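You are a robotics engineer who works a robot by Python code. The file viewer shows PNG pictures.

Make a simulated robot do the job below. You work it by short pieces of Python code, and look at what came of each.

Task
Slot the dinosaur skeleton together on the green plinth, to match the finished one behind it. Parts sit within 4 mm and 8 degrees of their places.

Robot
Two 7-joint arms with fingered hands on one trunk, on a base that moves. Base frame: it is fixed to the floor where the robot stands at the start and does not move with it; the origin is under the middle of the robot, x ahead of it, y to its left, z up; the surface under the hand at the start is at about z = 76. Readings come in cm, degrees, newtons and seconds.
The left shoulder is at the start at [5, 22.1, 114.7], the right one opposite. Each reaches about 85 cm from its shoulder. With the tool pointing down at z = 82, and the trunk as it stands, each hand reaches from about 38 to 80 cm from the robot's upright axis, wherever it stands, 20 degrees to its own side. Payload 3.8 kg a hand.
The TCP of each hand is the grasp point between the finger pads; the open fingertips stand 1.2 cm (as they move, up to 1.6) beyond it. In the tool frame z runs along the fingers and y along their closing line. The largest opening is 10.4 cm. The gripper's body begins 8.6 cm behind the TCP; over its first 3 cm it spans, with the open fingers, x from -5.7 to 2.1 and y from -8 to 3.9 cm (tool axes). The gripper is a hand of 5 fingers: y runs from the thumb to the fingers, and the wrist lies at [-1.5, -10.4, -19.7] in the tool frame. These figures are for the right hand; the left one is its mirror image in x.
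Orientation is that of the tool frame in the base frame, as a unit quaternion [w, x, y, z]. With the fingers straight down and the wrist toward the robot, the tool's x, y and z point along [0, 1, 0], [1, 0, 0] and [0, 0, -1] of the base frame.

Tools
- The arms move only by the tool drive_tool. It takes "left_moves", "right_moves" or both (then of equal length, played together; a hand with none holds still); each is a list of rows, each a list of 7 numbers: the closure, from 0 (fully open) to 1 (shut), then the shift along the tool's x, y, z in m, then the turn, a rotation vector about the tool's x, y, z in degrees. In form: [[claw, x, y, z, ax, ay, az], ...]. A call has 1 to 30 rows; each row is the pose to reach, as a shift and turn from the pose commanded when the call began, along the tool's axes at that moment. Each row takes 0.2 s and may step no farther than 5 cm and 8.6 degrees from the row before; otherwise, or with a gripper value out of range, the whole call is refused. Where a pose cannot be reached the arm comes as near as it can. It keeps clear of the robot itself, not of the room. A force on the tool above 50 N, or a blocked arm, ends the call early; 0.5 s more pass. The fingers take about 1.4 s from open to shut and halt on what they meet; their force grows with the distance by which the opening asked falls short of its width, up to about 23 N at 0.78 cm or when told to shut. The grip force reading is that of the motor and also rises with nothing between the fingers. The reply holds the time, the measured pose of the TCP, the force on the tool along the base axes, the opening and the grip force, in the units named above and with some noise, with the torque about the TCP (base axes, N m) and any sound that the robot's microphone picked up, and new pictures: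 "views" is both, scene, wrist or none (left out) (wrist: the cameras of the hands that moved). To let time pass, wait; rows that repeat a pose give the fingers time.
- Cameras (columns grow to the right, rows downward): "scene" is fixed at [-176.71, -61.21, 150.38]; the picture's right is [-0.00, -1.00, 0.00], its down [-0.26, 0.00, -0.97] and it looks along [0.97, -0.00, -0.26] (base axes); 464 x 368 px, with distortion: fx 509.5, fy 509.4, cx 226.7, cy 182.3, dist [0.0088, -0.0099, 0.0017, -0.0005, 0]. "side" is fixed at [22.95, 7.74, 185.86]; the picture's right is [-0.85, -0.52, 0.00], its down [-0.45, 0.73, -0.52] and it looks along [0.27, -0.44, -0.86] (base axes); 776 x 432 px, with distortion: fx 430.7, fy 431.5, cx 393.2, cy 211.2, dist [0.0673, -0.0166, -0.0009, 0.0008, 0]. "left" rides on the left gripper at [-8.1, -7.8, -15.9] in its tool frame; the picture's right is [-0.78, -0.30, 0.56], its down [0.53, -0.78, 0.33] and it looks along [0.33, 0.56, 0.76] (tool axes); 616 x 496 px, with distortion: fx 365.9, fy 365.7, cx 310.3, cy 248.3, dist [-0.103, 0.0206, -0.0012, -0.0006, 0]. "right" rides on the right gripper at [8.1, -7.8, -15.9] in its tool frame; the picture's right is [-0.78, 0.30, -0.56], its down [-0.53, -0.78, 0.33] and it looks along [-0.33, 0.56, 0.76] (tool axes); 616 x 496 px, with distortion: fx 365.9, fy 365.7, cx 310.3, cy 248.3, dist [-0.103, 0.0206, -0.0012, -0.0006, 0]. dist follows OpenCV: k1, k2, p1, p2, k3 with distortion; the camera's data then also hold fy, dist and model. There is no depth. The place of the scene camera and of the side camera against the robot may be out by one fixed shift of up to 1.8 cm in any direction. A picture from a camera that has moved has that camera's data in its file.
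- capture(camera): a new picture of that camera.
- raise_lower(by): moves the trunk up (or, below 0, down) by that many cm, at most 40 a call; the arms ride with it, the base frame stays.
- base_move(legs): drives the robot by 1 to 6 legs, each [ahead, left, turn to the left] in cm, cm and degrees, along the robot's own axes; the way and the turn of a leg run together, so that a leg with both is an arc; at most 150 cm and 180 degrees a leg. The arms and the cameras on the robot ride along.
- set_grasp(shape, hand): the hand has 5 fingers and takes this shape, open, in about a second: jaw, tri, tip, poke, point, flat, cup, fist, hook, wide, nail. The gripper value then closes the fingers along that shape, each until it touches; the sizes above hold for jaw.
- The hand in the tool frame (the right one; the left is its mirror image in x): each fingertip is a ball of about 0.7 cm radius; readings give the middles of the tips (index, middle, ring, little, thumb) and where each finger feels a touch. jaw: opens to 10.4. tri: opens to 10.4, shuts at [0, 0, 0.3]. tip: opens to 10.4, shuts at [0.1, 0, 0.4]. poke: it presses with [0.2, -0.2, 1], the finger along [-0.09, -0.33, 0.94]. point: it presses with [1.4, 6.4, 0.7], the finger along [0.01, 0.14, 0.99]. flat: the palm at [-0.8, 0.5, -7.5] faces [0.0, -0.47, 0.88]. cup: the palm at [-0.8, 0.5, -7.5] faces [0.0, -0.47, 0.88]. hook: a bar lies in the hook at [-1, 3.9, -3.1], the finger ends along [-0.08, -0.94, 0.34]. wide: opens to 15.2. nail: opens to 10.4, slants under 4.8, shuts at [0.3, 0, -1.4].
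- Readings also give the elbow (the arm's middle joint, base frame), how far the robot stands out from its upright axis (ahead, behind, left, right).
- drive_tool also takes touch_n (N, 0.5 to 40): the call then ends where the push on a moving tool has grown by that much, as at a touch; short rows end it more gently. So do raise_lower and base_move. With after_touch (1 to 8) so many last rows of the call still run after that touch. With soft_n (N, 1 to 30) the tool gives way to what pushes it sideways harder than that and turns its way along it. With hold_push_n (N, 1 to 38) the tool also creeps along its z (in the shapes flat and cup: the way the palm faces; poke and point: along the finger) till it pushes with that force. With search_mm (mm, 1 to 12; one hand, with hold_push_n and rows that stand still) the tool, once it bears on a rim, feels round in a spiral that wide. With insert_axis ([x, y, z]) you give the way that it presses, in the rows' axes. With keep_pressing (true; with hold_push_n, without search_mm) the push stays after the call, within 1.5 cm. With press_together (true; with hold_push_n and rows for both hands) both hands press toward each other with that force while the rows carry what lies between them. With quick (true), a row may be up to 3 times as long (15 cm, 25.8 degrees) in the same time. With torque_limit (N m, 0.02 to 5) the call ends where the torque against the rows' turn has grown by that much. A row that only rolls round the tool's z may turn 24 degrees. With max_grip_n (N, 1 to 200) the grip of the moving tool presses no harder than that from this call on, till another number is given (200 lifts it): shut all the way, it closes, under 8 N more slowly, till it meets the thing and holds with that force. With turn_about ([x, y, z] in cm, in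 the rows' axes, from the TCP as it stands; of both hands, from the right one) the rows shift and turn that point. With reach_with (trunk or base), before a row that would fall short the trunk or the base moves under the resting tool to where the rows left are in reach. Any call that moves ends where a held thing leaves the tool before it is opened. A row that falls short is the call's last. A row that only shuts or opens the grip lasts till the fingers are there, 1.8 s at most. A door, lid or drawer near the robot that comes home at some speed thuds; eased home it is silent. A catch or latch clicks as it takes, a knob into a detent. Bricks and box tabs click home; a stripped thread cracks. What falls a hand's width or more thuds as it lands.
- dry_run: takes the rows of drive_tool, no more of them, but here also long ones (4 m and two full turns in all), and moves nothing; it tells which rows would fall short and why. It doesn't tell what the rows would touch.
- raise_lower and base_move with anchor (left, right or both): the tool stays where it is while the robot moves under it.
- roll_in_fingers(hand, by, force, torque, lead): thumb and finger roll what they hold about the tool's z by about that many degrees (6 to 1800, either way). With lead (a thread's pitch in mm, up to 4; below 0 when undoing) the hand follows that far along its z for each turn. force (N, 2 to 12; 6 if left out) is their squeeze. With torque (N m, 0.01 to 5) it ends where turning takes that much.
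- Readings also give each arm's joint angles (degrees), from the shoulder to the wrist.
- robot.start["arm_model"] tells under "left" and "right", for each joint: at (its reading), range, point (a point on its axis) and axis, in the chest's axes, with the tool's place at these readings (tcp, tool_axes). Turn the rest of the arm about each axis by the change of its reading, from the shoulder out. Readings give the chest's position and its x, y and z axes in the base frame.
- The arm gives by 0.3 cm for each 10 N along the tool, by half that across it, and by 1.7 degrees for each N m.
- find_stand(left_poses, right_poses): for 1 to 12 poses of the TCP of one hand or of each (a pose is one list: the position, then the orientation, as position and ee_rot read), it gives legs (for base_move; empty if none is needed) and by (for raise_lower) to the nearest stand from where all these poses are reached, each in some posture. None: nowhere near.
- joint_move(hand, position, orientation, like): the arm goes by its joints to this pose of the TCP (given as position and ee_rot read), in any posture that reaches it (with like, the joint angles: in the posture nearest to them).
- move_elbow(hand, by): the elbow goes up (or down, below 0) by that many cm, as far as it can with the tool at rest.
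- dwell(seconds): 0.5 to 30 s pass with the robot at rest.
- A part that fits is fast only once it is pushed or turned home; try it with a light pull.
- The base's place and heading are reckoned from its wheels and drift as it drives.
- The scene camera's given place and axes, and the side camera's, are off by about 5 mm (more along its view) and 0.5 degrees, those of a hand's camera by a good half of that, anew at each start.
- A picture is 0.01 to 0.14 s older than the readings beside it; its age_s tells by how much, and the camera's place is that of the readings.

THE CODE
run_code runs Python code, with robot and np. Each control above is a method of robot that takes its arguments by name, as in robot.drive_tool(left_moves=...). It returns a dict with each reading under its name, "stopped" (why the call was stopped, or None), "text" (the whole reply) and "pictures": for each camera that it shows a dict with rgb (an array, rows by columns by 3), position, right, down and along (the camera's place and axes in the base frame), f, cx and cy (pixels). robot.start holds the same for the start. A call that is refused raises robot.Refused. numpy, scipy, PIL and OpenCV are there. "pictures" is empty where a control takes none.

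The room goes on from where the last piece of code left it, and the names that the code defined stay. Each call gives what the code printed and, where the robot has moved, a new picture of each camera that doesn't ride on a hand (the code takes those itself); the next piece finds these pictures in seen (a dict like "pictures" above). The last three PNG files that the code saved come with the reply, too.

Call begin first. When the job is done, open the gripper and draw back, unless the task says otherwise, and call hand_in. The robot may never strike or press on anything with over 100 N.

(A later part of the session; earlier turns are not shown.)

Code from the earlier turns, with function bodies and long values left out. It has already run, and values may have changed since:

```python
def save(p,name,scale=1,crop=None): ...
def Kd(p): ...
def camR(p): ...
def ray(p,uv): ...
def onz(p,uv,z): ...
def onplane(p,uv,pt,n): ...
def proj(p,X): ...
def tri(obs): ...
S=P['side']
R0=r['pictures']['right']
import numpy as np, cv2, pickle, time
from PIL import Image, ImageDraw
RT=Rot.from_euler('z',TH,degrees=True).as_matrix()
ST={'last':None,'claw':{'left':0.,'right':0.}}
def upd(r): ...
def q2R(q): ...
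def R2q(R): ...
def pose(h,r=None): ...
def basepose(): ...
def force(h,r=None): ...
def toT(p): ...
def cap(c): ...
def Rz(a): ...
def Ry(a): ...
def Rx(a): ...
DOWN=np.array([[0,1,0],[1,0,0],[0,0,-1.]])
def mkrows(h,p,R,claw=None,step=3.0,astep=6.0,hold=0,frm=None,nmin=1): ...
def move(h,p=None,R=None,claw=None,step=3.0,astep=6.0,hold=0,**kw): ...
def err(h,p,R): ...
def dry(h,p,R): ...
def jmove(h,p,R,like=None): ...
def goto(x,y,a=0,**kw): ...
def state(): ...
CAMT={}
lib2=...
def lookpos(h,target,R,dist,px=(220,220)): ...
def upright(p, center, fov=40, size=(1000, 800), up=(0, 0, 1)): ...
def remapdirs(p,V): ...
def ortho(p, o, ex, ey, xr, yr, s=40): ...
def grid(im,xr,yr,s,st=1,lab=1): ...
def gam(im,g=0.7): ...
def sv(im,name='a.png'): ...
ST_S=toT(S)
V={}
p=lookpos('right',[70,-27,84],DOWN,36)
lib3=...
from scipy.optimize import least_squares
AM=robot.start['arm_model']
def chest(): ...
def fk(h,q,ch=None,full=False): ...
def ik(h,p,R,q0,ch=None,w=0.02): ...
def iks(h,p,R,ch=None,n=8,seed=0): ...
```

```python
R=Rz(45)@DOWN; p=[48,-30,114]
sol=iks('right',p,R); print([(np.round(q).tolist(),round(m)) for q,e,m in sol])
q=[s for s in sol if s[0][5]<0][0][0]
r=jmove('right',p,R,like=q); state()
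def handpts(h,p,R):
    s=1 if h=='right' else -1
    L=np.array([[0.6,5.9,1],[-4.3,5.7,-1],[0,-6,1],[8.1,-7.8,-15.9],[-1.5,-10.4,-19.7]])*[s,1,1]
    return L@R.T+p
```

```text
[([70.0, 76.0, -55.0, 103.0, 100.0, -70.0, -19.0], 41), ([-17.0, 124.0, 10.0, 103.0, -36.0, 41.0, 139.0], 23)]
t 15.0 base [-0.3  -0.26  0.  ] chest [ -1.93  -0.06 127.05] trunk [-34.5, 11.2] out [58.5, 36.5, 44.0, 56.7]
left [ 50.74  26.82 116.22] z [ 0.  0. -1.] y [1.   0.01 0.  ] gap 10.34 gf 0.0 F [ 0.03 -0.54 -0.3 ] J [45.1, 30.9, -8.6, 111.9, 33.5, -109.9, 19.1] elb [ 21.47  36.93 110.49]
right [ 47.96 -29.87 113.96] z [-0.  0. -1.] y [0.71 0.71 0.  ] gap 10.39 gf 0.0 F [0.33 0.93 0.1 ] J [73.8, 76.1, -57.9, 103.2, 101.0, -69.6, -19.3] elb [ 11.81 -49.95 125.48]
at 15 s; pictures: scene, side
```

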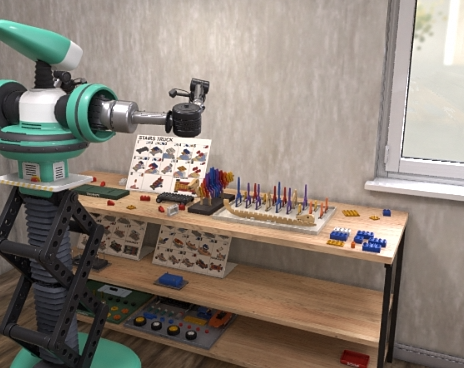

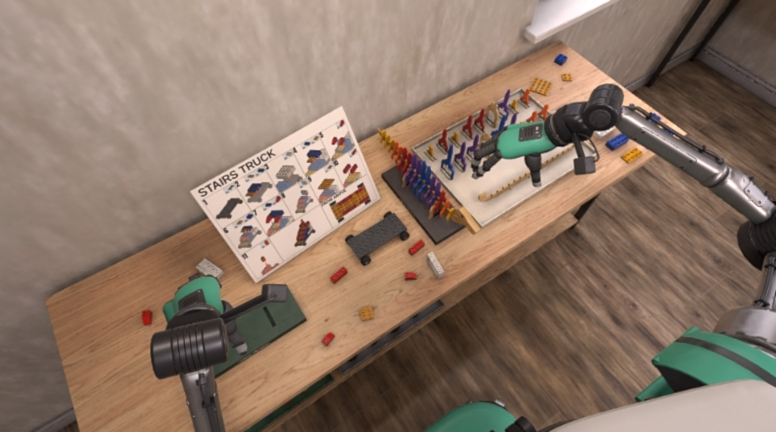

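```python
r=goto(7,-45); state()
for yaw,tilt in ((90,35),(90,25),(80,35)):
    R=Rz(yaw)@Ry(-tilt)@DOWN
    p=lookpos('right',[70,-29,86],R,40,px=(230,200))
    print(yaw,tilt,p,handpts('right',p,R)); print(ik('right',p,R,ST['last']['right_joint angles']))
```

```text
t 18.1 base [  7.59 -44.5    0.4 ] chest [  5.88 -44.28 126.97] trunk [-34.1, 11.6] out [58.5, 33.9, 44.2, 56.5]
left [ 58.4  -17.69 116.09] z [ 0.01  0.   -1.  ] y [1.   0.01 0.01] gap 10.34 gf 0.0 F [-0.29  1.08  1.3 ] J [45.1, 30.9, -8.6, 111.9, 33.5, -109.9, 19.1] elb [ 28.9   -7.79 110.3 ]
right [ 55.47 -74.48 114.07] z [ 0.  0. -1.] y [0.71 0.71 0.  ] gap 10.39 gf 0.1 F [-0.32 -0.26  1.4 ] J [73.8, 76.1, -58.0, 103.2, 101.0, -69.6, -19.4] elb [ 19.39 -94.29 125.42]
90 35 [ 74.54 -50.99  90.93] [[ 73.94 -45.59  93.49]
 [ 78.84 -46.9   95.02]
 [ 74.54 -55.34  86.67]
 [ 66.44 -66.5   99.48]
 [ 76.04 -70.81 101.1 ]]
(array([  65.95,    7.16,  -37.34,   11.09,  110.36,  -77.  , -107.86]), np.float64(7.076195821925586), np.float64(9.094061164321452))
90 25 [ 74.54 -49.8   94.67] [[ 73.94 -44.03  96.26]
 [ 78.84 -45.06  97.99]
 [ 74.54 -54.82  91.23]
 [ 66.44 -63.59 105.79]
 [ 76.04 -67.56 108.13]]
(array([  72.12,    5.46,  -47.83,   11.19,  110.21,  -75.68, -100.53]), np.float64(5.16981765615167), np.float64(9.194504748840966))
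80 35 [ 70.65 -51.45  90.93] [[ 71.   -46.02  93.49]
 [ 75.6  -48.16  95.02]
 [ 69.9  -55.72  86.67]
 [ 59.98 -65.32  99.48]
 [ 68.69 -71.23 101.1 ]]
(array([  62.6 ,    6.66,  -20.76,   11.53,   97.48,  -75.55, -106.1 ]), np.float64(1.653568793859308), np.float64(9.52809300711982))
at 18 s; pictures: scene, side
```

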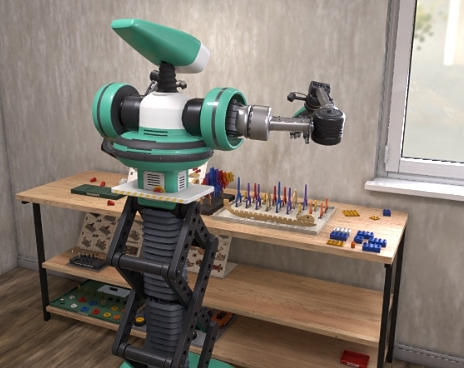

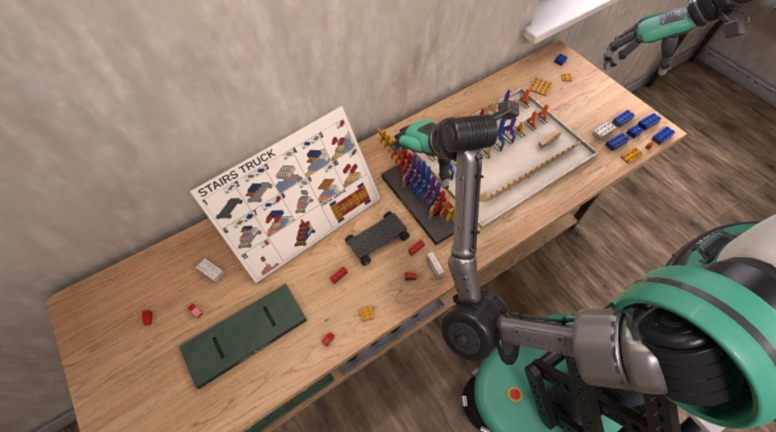

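```python
R=Rz(68)@Ry(-28)@DOWN
p=lookpos('right',[70,-29,86],R,42,px=(235,195)); print(p,handpts('right',p,R)); print(ik('right',p,R,ST['last']['right_joint angles']))
p[2]=max(p[2],98)
move('right',[58,-58,106],R); move('right',p,R); print(err('right',p,R))
V['m2']=cap('right'); save(V['m2'],'a.png',2)
im=ortho(V['m2'],[0,-29,0],[-1,0,0],[0,0,1],(-98,-46),(75,99),28); sv(grid(gam(im),(-98,-46),(75,99),28,2,2),'b.png')
state()
```

```text
[ 65.18 -52.22  93.77] [[ 66.75 -46.73  95.66]
 [ 70.87 -49.6   97.33]
 [ 63.37 -56.7   90.07]
 [ 52.29 -62.5  104.15]
 [ 59.66 -69.87 106.28]]
(array([ 37.63,  26.29, -30.63,  71.18,  94.4 , -57.04, -67.27]), np.float64(0.004903007465172476), np.float64(49.291168154297615))
(array([0.03, 0.09, 0.06]), 0.28)
t 22.0 base [  7.58 -44.49   0.4 ] chest [  5.66 -44.57 127.13] trunk [-34.1, 11.6] out [64.1, 33.9, 44.0, 46.7]
left [ 58.33 -17.89 116.12] z [ 0.  0. -1.] y [1. 0. 0.] gap 10.34 gf 0.1 F [-1.11  0.69  0.3 ] J [44.9, 30.9, -8.6, 111.9, 33.4, -109.8, 19.0] elb [ 28.59  -7.84 110.31]
right [ 65.21 -52.14  98.06] z [ 0.17  0.43 -0.88] y [0.33 0.82 0.47] gap 10.39 gf 0.0 F [-0.89  0.46  0.3 ] J [55.5, 40.3, -60.7, 75.4, 119.2, -43.3, -66.1] elb [ 29.89 -83.35 114.03]
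at 22 s; pictures: scene, side, a.png, b.png
```

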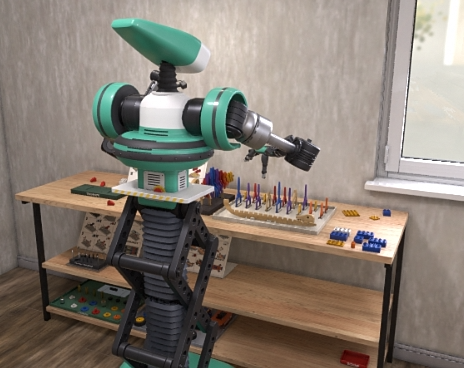

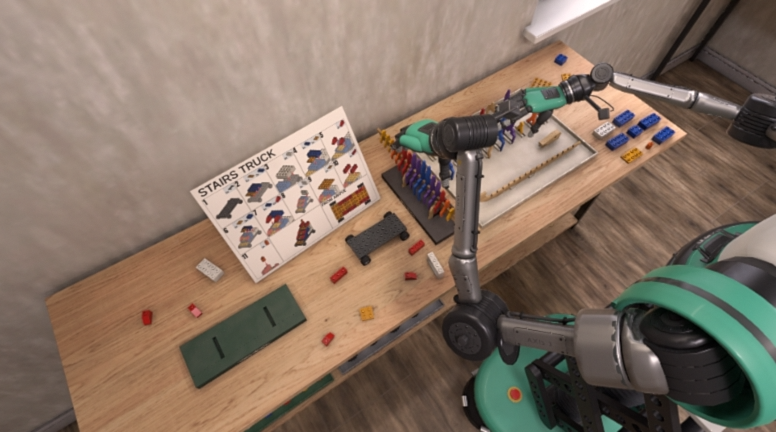

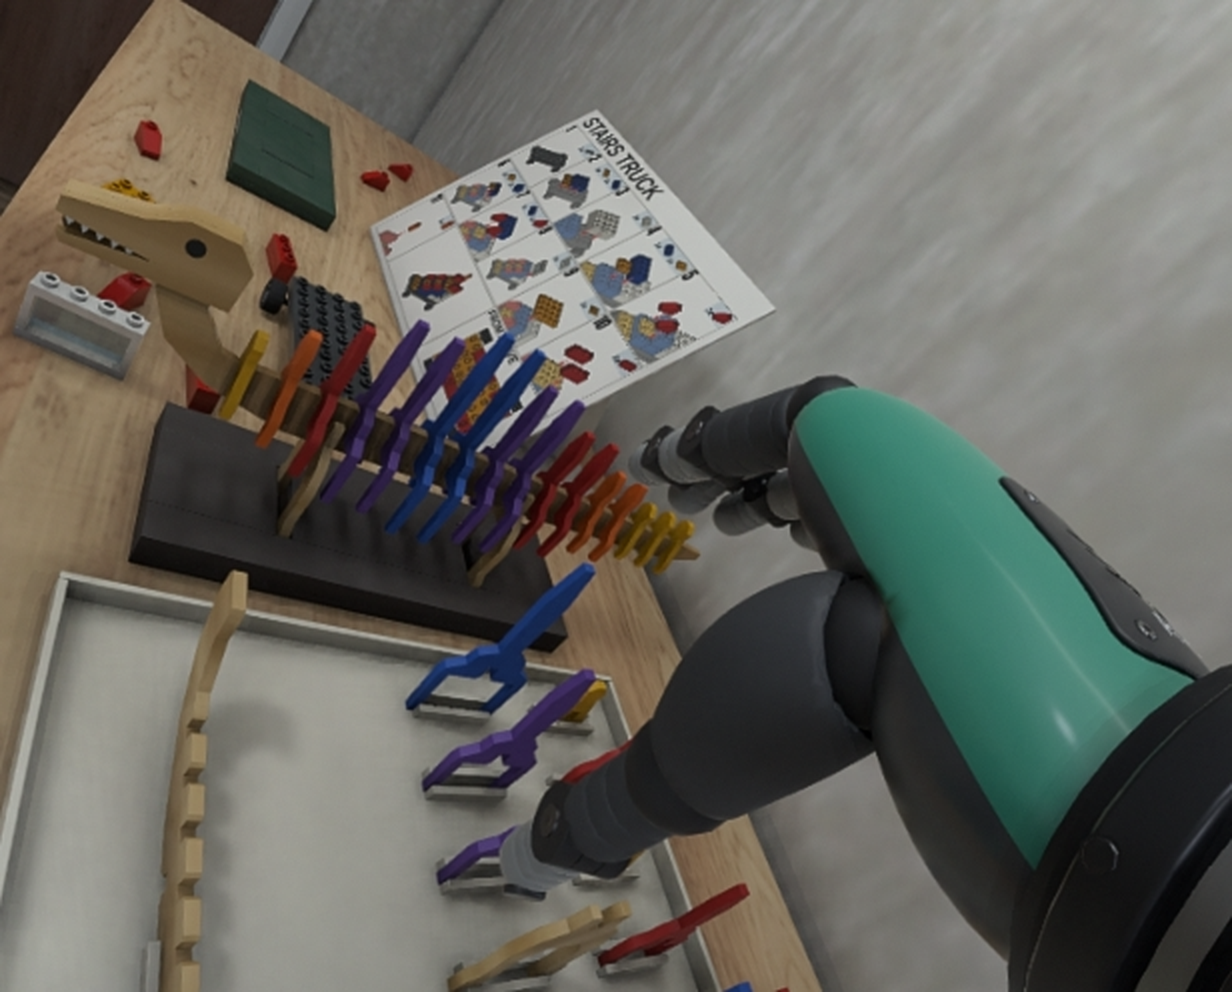

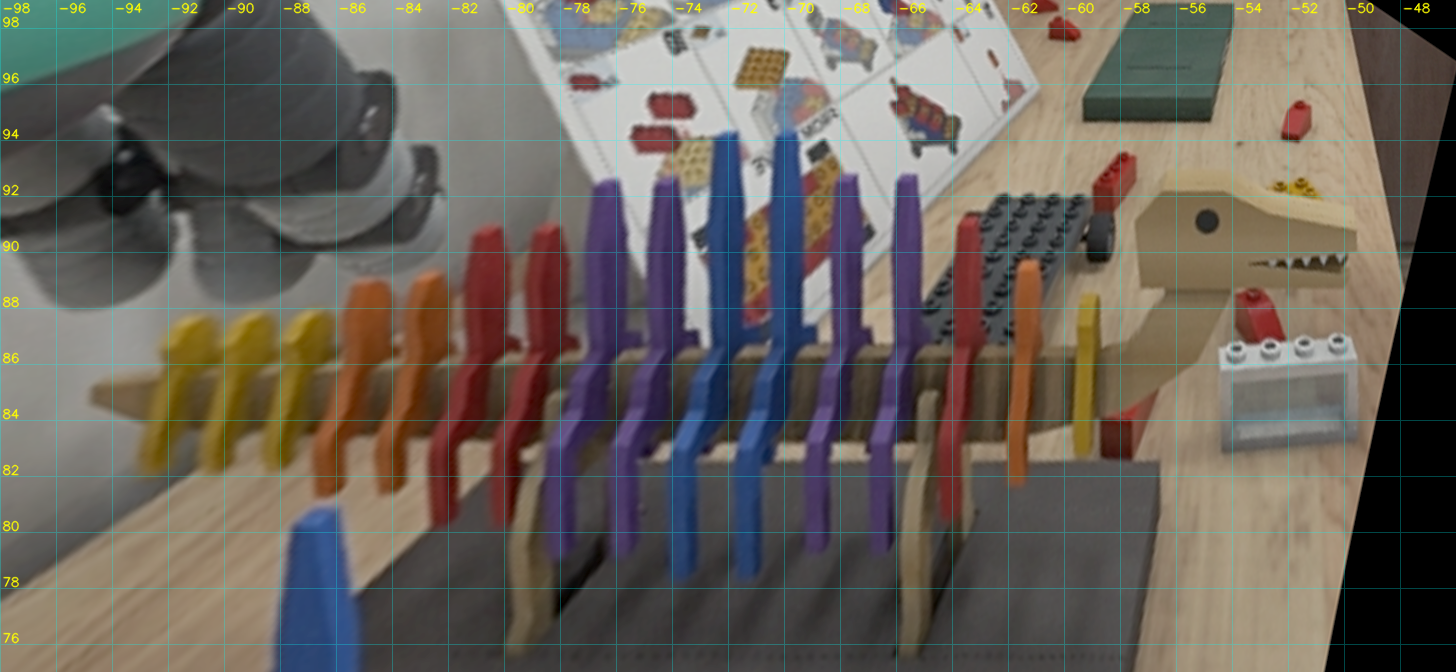

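```python
move('right',[55,-68,108],Rz(45)@DOWN)
R=Rz(-68)@Ry(-28)@DOWN
p=lookpos('left',[69,-28,82],R,40,px=(385,195)); print(p,handpts('left',p,R)); print(ik('left',p,R,ST['last']['left_joint angles']))
```

```text
[65.05 -6.35 88.74] [[ 66.62 -11.84  90.63]
 [ 70.74  -8.97  92.3 ]
 [ 63.24  -1.87  85.04]
 [ 52.16   3.92  99.12]
 [ 59.53  11.3  101.25]]
(array([  58.37,   33.  ,  -20.59,   11.3 ,  100.89,  -86.47, -111.21]), np.float64(2.634083266645191), np.float64(9.295390208605195))
at 24 s; pictures: scene, side
```

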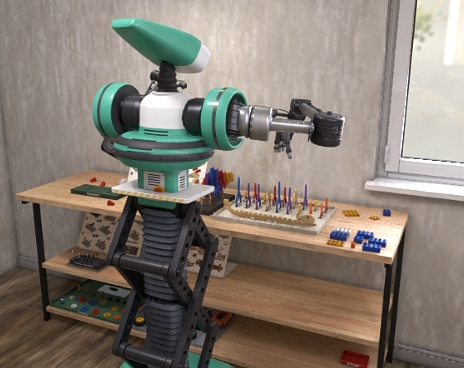

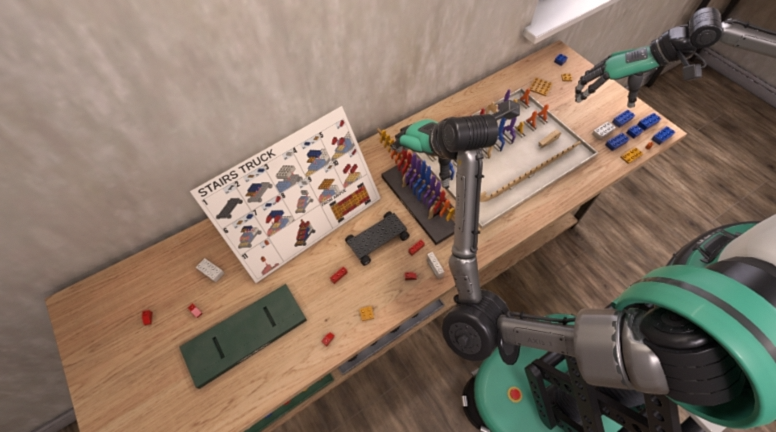

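```python
def view(h,name,target,R,dist,px=(220,220),zmin=97):
    p=lookpos(h,target,R,dist,px)
    hp=handpts(h,p,R); 
    if hp[:,2].min()<zmin: p[2]+=zmin-hp[:,2].min()
    q,e,m=ik(h,p,R,ST['last'][h+'_joint angles'])
    if e>0.5: print(name,'unreachable',p,e); return None
    move(h,p,R); V[name]=cap(h); print(name,p,err(h,p,R),np.round(ST['last'][h+'_joint angles']))
    return V[name]
view('right','t2',[76,-62,80],Rz(55)@Ry(-15)@DOWN,34,px=(215,215),zmin=93)
view('right','t3',[76,-72,80],Rz(20)@Ry(-15)@DOWN,32,px=(200,215),zmin=93)
view('right','t4',[62,-58,78],Rz(20)@Ry(-25)@DOWN,32,px=(170,215),zmin=90)
for n,f in (('t2','a.png'),('t3','b.png'),('t4','c.png')):
    if n in V: save(V[n],f,2)
```

```text
t2 [ 72.87 -75.9   95.52] (array([-0.1 ,  0.12, -0.08]), 0.41) [ 70.  33. -58.  24. 118. -66. -84.]
t3 [ 67.63 -82.03  95.52] (array([ 0.02, -0.01, -0.03]), 0.44) [ 62.  67. -74.  80.  94. -25. -17.]
t4 [ 53.69 -70.07  93.44] (array([0.06, 0.05, 0.09]), 0.48) [ 19.  82. -50. 121.  -8. -19.  82.]
at 30 s; pictures: scene, side, a.png, b.png, c.png
```

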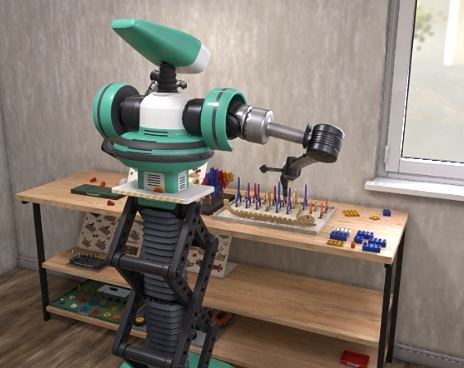

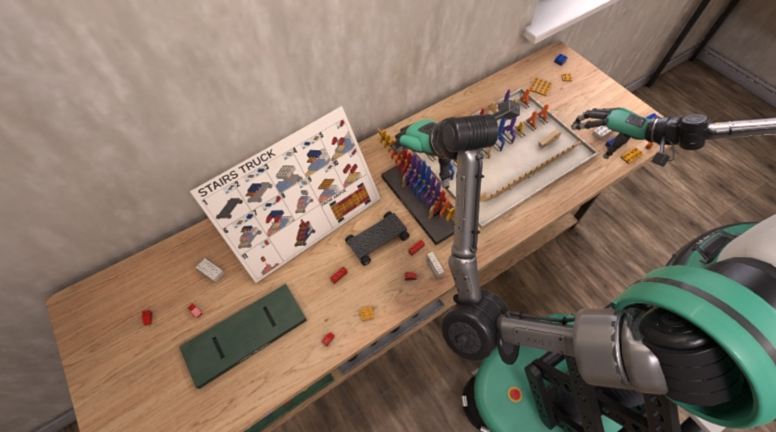

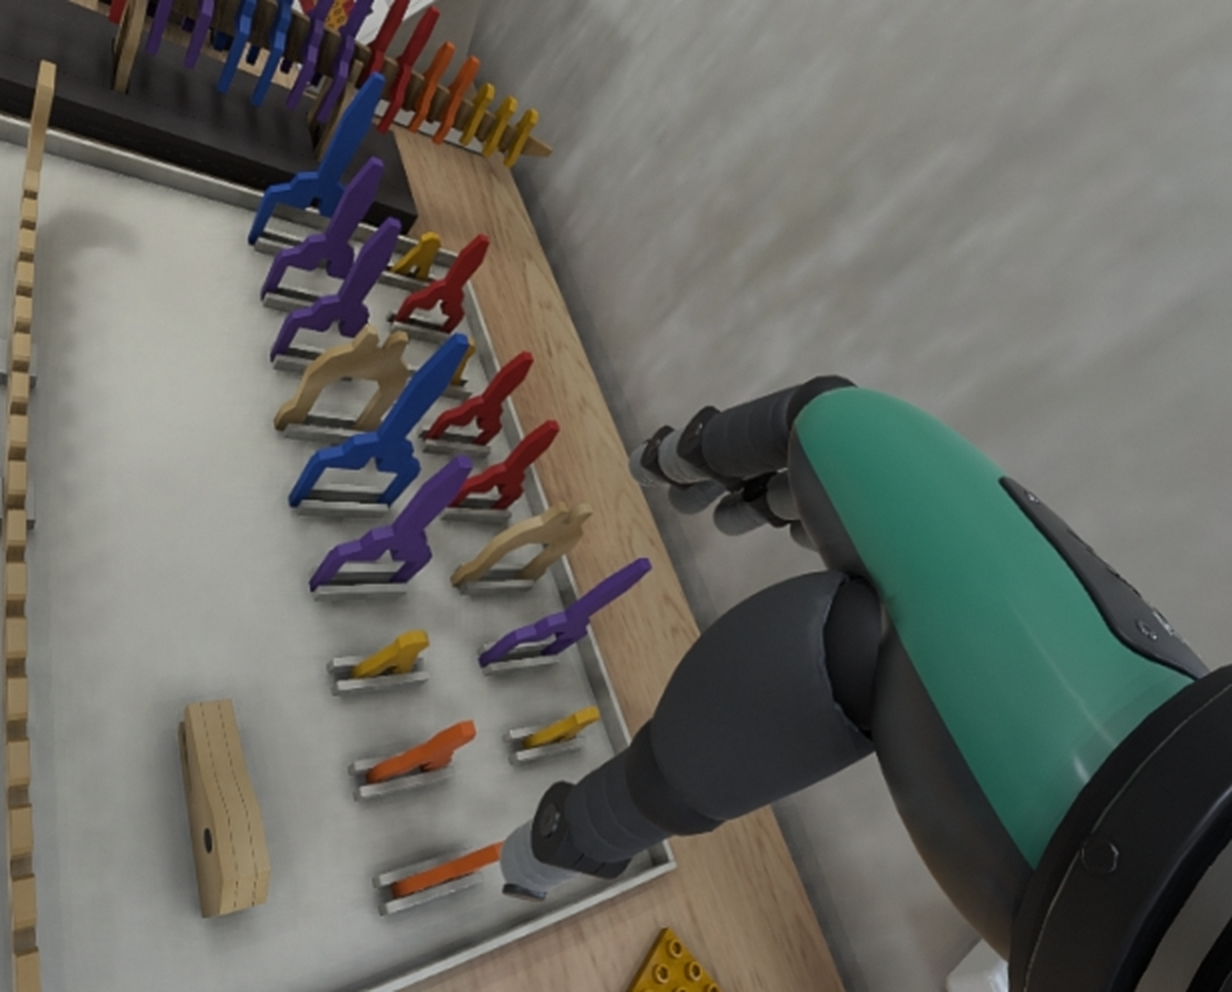

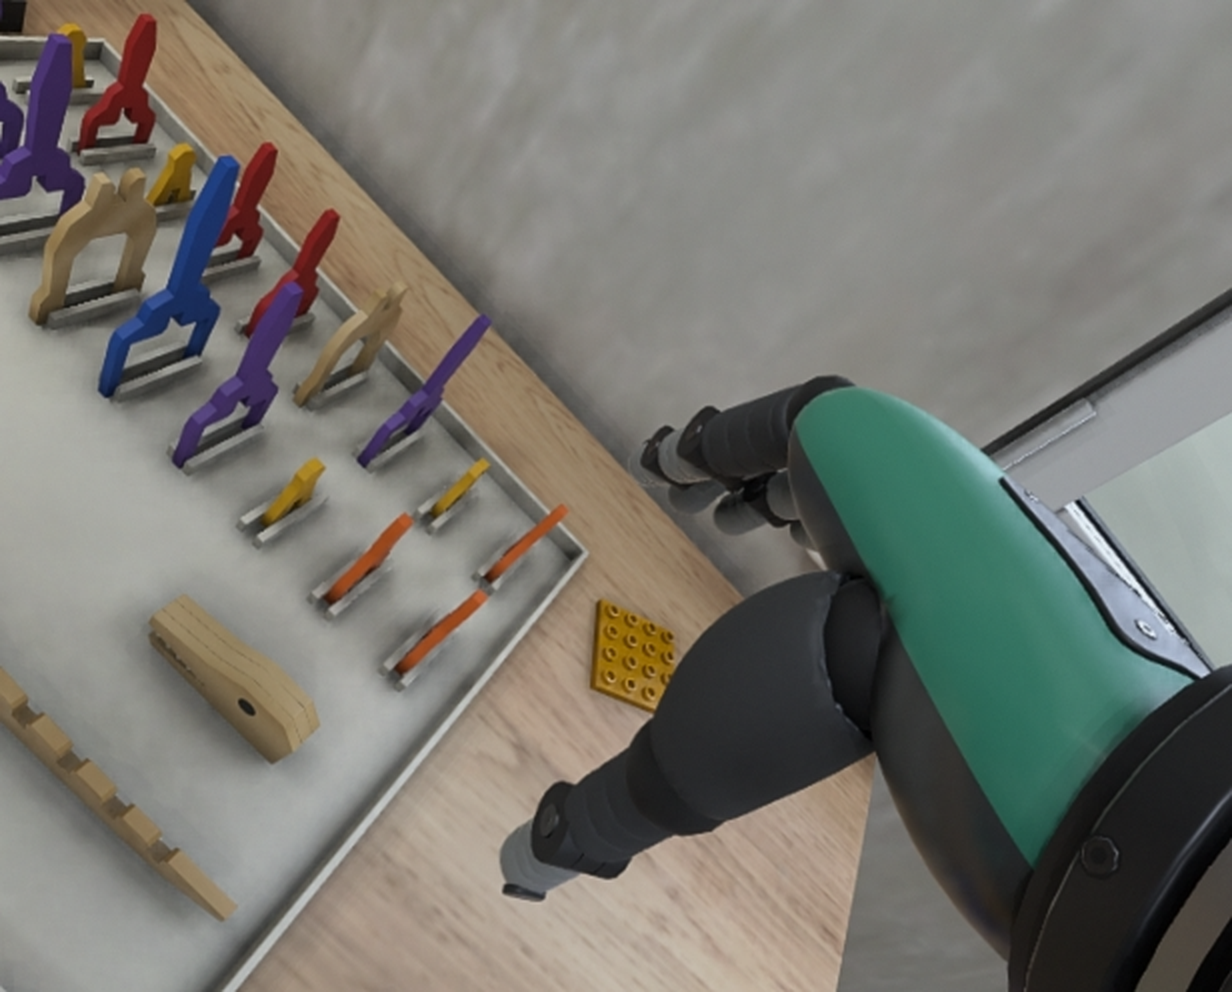

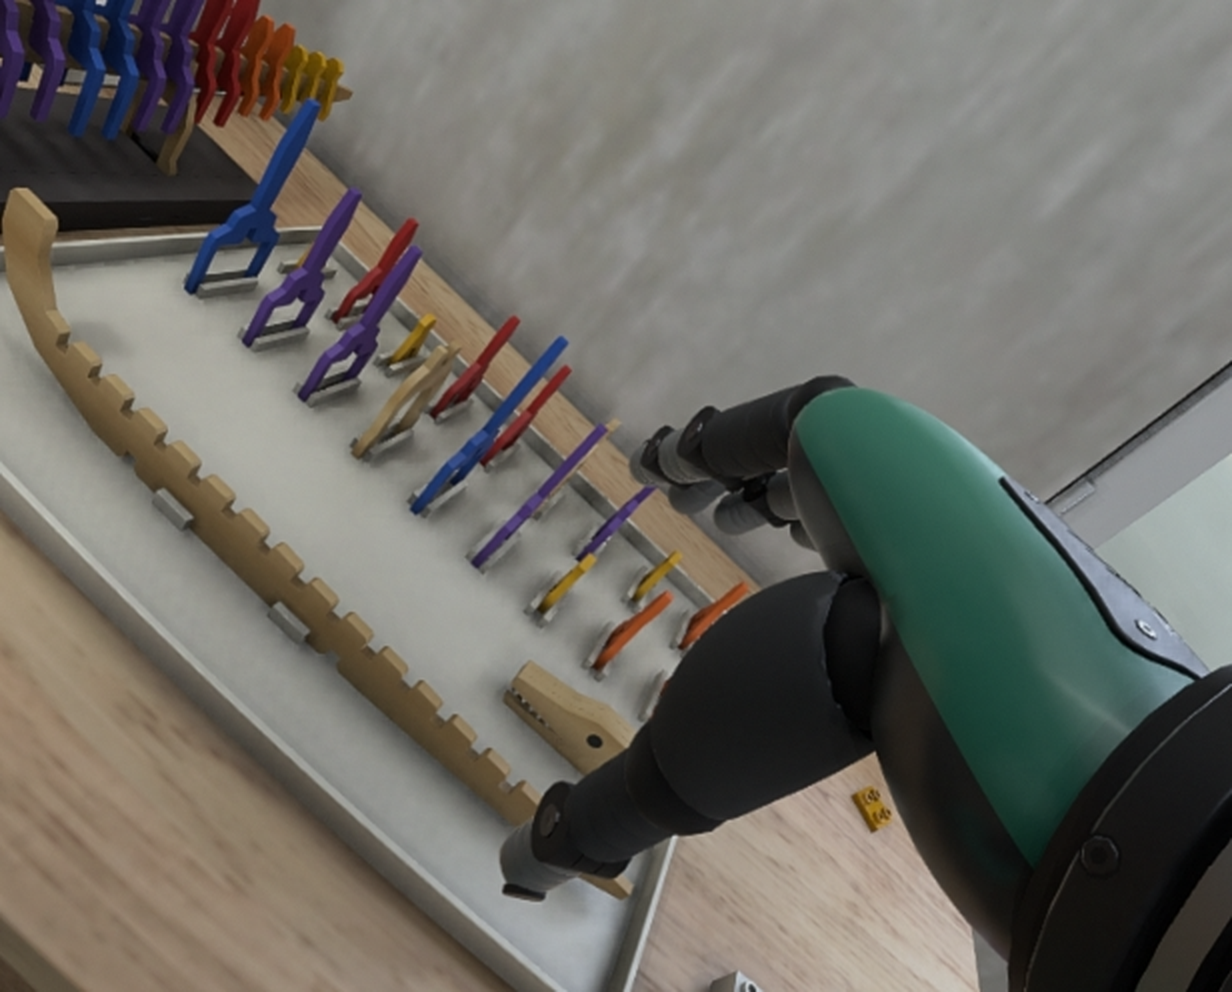

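```python
move('right',[52,-62,112],Rz(30)@DOWN)
r=goto(7,-15); state()
view('left','m3',[69,-28,82],Rz(-65)@Ry(-25)@DOWN,38,px=(385,195),zmin=88)
save(V['m3'],'a.png',2)
```

```text
t 34.7 base [  7.28 -15.29  -0.1 ] chest [  5.45 -15.56 126.96] trunk [-34.1, 11.6] out [58.5, 33.8, 43.8, 55.6]
left [ 58.18  10.71 116.1 ] z [ 0.    0.01 -1.  ] y [ 1. -0.  0.] gap 10.34 gf 0.0 F [ 0.44 -0.46 -0.1 ] J [45.2, 30.9, -8.6, 111.9, 33.5, -110.0, 19.1] elb [ 28.92  21.27 110.73]
right [ 51.34 -33.37 111.74] z [-0.  0. -1.] y [ 0.87  0.49 -0.  ] gap 10.39 gf 0.1 F [-0.35  0.27  0.2 ] J [63.1, 65.8, -49.3, 124.6, 73.0, -74.1, 24.7] elb [ 22.48 -63.37 121.78]
m3 [64.99 -8.44 91.44] (array([-0.15,  0.01,  0.08]), 0.42) [ 33.  16. -18.  70.  77. -62. -65.]
at 38 s; pictures: scene, side, a.png
```

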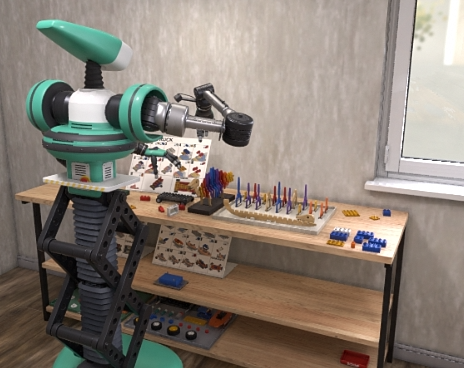

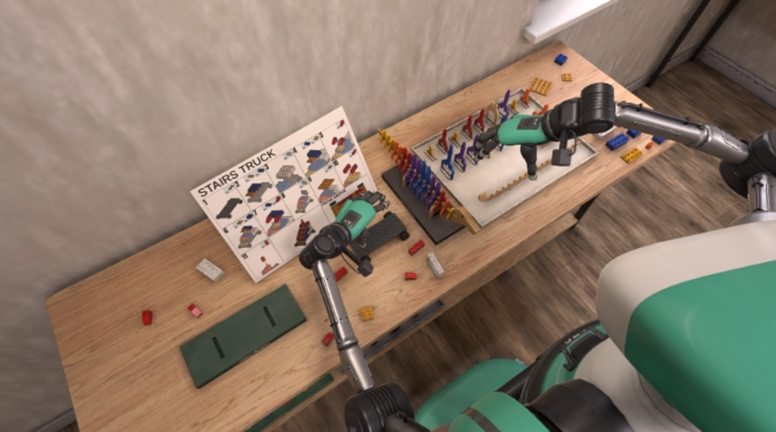

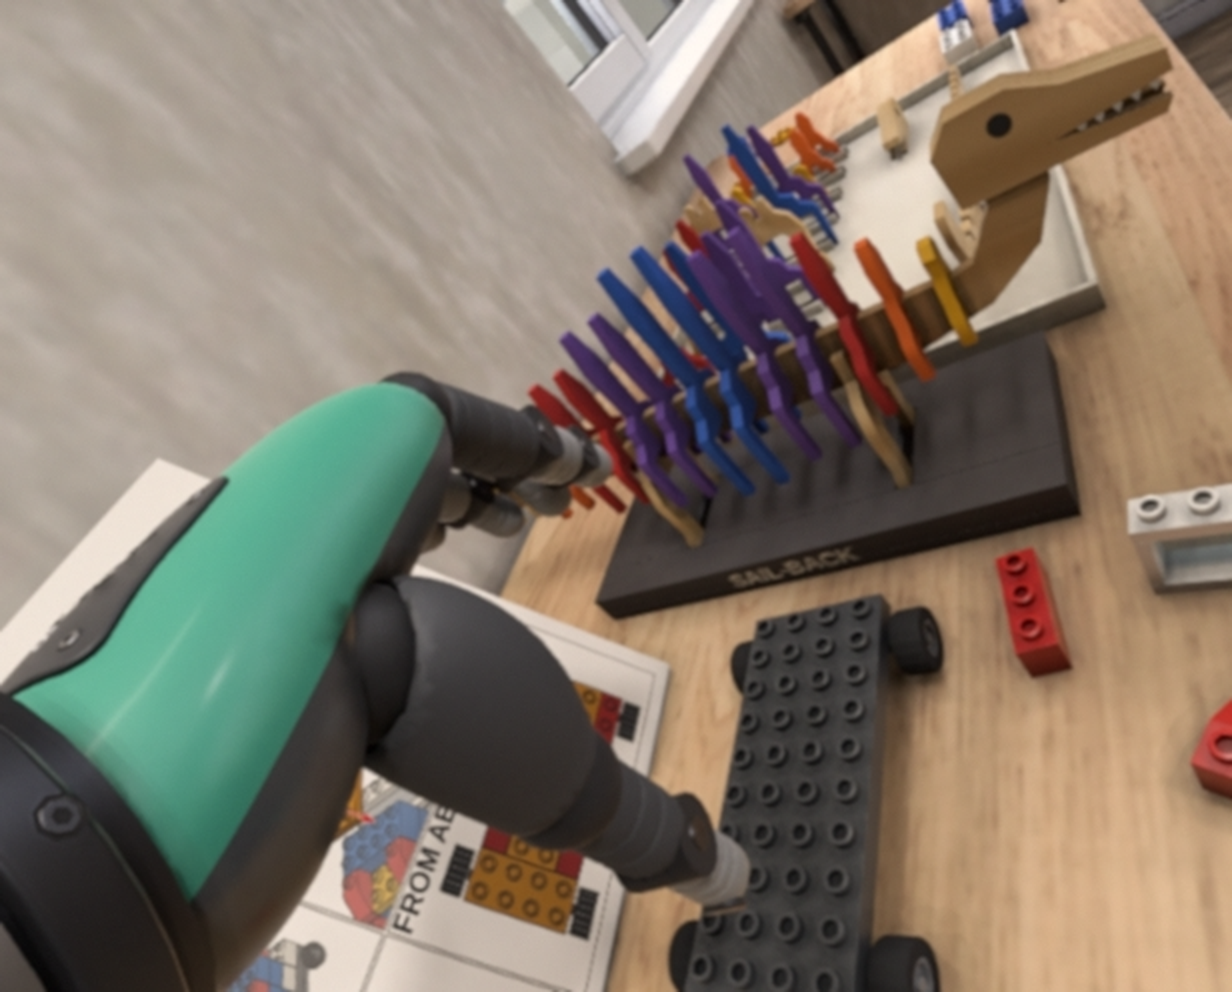

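```python
ims=[]
for n in ('m1','m2','m3'):
    im=ortho(V[n],[0,0,77.8],[-1,0,0],[0,-1,0],(-88,-54),(20,36),30); ims.append(grid(gam(im,0.55),(-88,-54),(20,36),30,2,2))
sv(np.vstack(ims),'a.png')
im=ortho(toT(R0),[0,0,77.8],[0,-1,0],[1,0,0],(-48,-14),(54,70),30); sv(grid(gam(im,0.6),(-48,-14),(54,70),30,2,2),'b.png')
```

```text
at 38 s; pictures: a.png, b.png
```

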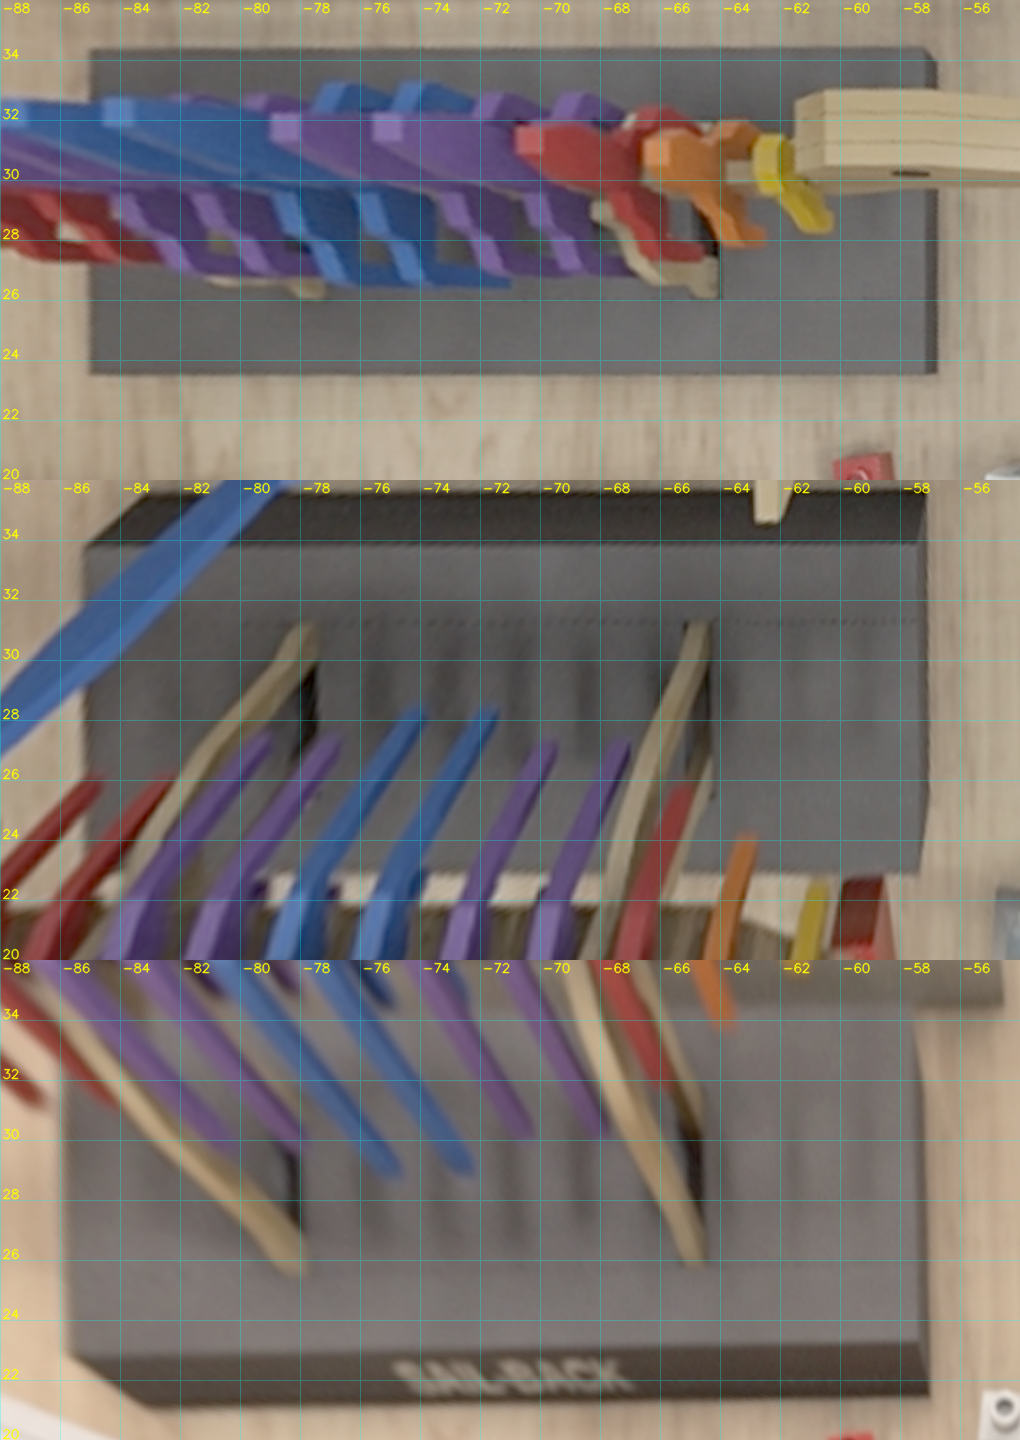

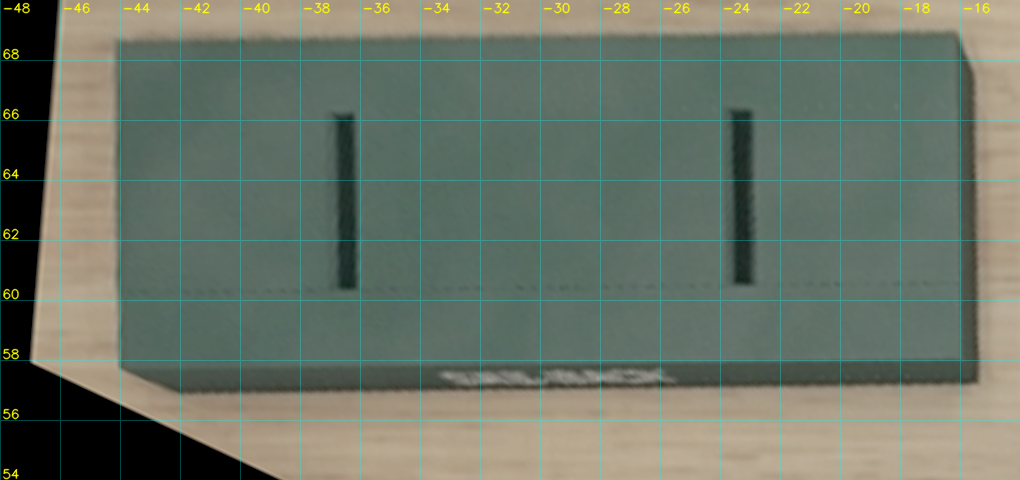

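```python
move('left',[55,5,108],Rz(-30)@DOWN)
r=goto(7,32); state()
ps=[cap('left') for i in range(6)]
print(np.array([p['position'] for p in ps]).std(0), np.array([p['along'] for p in ps]).std(0)*57.3)
ps=[]
for i in range(4):
    r=upd(robot.dwell(seconds=0.5)); c=cap('right'); print(pose('right')[0],r['right_ee_rot'],c['position'],np.round(c['along'],4), r['robot x, y, heading'])
print(r['text'])
print(repr(r['right_position']),repr(robot.capture(camera='right')['pictures']['right']['position']))
```

```text
t 43.0 base [ 6.5  30.85 -0.2 ] chest [  4.78  31.05 126.97] trunk [-34.0, 11.6] out [56.0, 33.7, 47.0, 55.6]
left [ 54.66  51.49 108.26] z [-0.  0. -1.] y [ 0.87 -0.5  -0.01] gap 10.34 gf 0.1 F [ 0.62 -0.37  1.2 ] J [32.6, 37.6, -12.3, 116.3, 52.3, -93.6, 2.7] elb [ 23.52  70.56 108.08]
right [ 50.84  13.2  111.97] z [-0.  0. -1.] y [ 0.87  0.49 -0.  ] gap 10.39 gf 0.0 F [-0.19 -0.53  0.7 ] J [63.1, 65.8, -49.3, 124.6, 73.0, -74.1, 24.7] elb [ 21.63 -16.8  121.6 ]
[0. 0. 0.] [0. 0. 0.]
[ 50.82  13.24 111.87] [-0.001, 0.684, 0.73, -0.001] [ 40.19  16.36 127.89] [ 0.64 -0.02 -0.76] [19.15, 25.04, -25.7]
[ 50.83  13.27 111.88] [-0.001, 0.684, 0.73, -0.001] [ 40.2   16.39 127.89] [ 0.64 -0.02 -0.76] [19.15, 25.03, -25.7]
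[ 50.84  13.28 111.88] [-0.001, 0.684, 0.73, -0.001] [ 40.19  16.4  127.89] [ 0.64 -0.02 -0.76] [19.15, 25.03, -25.7]
[ 50.83  13.27 111.88] [-0.001, 0.684, 0.73, -0.001] [ 40.19  16.4  127.89] [ 0.64 -0.02 -0.76] [19.15, 25.03, -25.7]
time_s: 45.0
left_position: [71.68, 23.02, 108.17]
left_ee_rot: [-0.002, 0.955, 0.296, -0.001]
left_contact_force: [-0.1, 0.3, 0.7]
left_mean force: [-0.52, -0.1, 0.09]
left_moment: [0.02, 0.0, 0.01]
left_finger_gap: 10.34
left_finger_force: 0.1
left_shape: jaw
left_fingertips: [[-0.6, 5.78, 0.29], [1.11, 5.92, 0.39], [2.78, 5.99, -0.01], [4.27, 5.69, -1.89], [0.01, -5.89, 0.26]]
left_joint angles: [32.6, 37.6, -12.3, 116.3, 52.3, -93.6, 2.7]
left_elbow: [51.6, 53.56, 108.08]
right_position: [51.59, -9.9, 111.88]
right_ee_rot: [-0.001, 0.684, 0.73, -0.001]
right_contact_force: [0.3, 0.7, -0.3]
right_mean force: [0.18, 0.14, 0.17]
right_moment: [0.01, -0.01, 0.01]
right_finger_gap: 10.39
right_finger_force: 0.0
right_shape: jaw
right_fingertips: [[0.6, 5.88, 0.31], [-1.11, 5.86, 0.43], [-2.86, 5.79, 0.07], [-4.31, 5.73, -1.93], [0.02, -5.87, 0.22]]
right_joint angles: [63.1, 65.8, -49.3, 124.6, 73.0, -74.1, 24.7]
right_elbow: [12.29, -24.47, 121.6]
trunk travel left (down, up): [-34.0, 11.6]
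robot x, y, heading: [19.15, 25.03, -25.7]
stands out: [56.0, 33.7, 47.1, 55.4]
chest position: [17.7, 26.06, 126.99]
chest axes: [[0.9005, -0.4333, -0.0372], [0.4336, 0.9011, 0.0], [0.0335, -0.0161, 0.9993]]
[51.59, -9.9, 111.88] array([ 43.34,  -2.5 , 127.89])
at 45 s; pictures: scene, side
```

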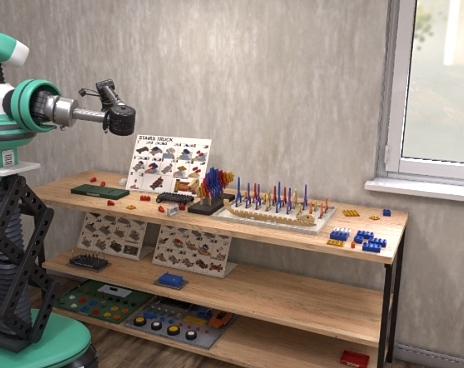

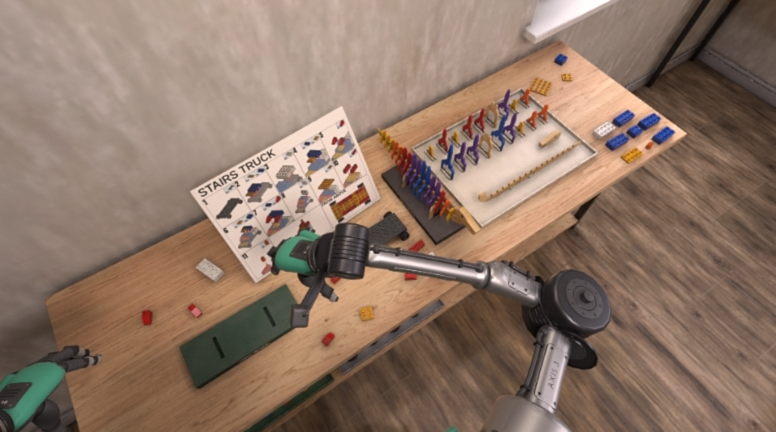

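```python
def snap(h,w=0.5):
    if w: upd(robot.dwell(seconds=w))
    return cap(h)
def view(h,name,target,R,dist,px=(220,220),zmin=97,quiet=False):
    p=lookpos(h,target,R,dist,px)
    hp=handpts(h,p,R); 
    if hp[:,2].min()<zmin: p[2]+=zmin-hp[:,2].min()
    q,e,m=ik(h,p,R,ST['last'][h+'_joint angles'])
    if e>0.5: print(name,'unreachable',p,e); return None
    move(h,p,R); V[name]=snap(h)
    if not quiet: print(name,p,err(h,p,R),np.round(ST['last'][h+'_joint angles']),'elb',RT.T@np.array(ST['last'][h+'_elbow']))
    return V[name]
move('left',[45,62,108],Rz(-30)@DOWN)
i=0
for yaw,tilt,tg,d,px in [(30,0,[63,26,77],34,(200,200)),(0,0,[63,28,77],30,(180,200)),(-20,10,[63,28,77],30,(200,160)),(20,15,[62,32,77],28,(150,250)),(50,-10,[62,33,77],30,(200,200)),(75,0,[62,33,77],32,(220,180)),(90,15,[62,33,77],28,(180,220)),(60,15,[62,28,77],36,(160,300)),(40,-15,[62,30,77],26,(250,150))]:
    view('right','cr%d'%i,tg,Rz(yaw)@Ry(-tilt)@DOWN,d,px,zmin=84); i+=1
move('right',[48,0,108],Rz(30)@DOWN)
ims=[V[k]['rgb'] for k in sorted(V) if k.startswith('cr')]
while len(ims)%3: ims.append(ims[0]*0)
sv(cv2.resize(np.vstack([np.hstack(ims[i:i+3]) for i in range(0,len(ims),3)]),None,fx=0.7,fy=0.7,interpolation=cv2.INTER_AREA))
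```

```text
cr0 [57.43 14.49 89.7 ] (array([-0.01, -0.02,  0.09]), 0.33) [ 47.  52. -63. 102.  52. -49.  18.] elb [ 23.81 -12.47 113.79]
cr1 [55.29 19.51 86.78] (array([0.17, 0.14, 0.08]), 0.39) [ 39.  40. -62. 105.  18. -70.  61.] elb [ 24.48  -7.8  108.23]
cr2 [48.93 23.61 86.03] (array([-0.2 ,  0.02, -0.01]), 0.12) [ 30.  30. -69. 112. -10. -92.  87.] elb [ 22.19  -3.21 104.14]
cr3 [59.64 22.4  86.52] (array([ 0.24,  0.05, -0.24]), 0.26) [ 44.  42. -71.  99.  13. -42.  56.] elb [ 24.94  -8.72 110.25]
cr4 [63.29 23.2  87.65] (array([-0.26, -0.04,  0.12]), 0.22) [ 69.  28. -84.  69.  77. -52. -11.] elb [ 33.72  -2.06 116.65]
cr5 [65.64 20.22 86.68] (array([ 0.24, -0.1 , -0.05]), 0.16) [ 64.  22. -70.  46. 100. -59. -67.] elb [ 33.66   0.63 114.6 ]
cr6 unreachable [69.69 25.31 86.52] 3.7051315090765
cr7 [62.68 18.89 93.96] (array([-0.06,  0.14,  0.12]), 0.29) [ 57.  46. -66.  82. 101. -41. -45.] elb [ 27.76 -10.33 115.03]
cr8 [59.45 19.29 86.49] (array([-0.03, -0.16,  0.1 ]), 0.17) [ 67.  36. -84.  79.  69. -56.   5.] elb [ 31.68  -5.34 116.1 ]
at 67 s; pictures: scene, side, a.png
```

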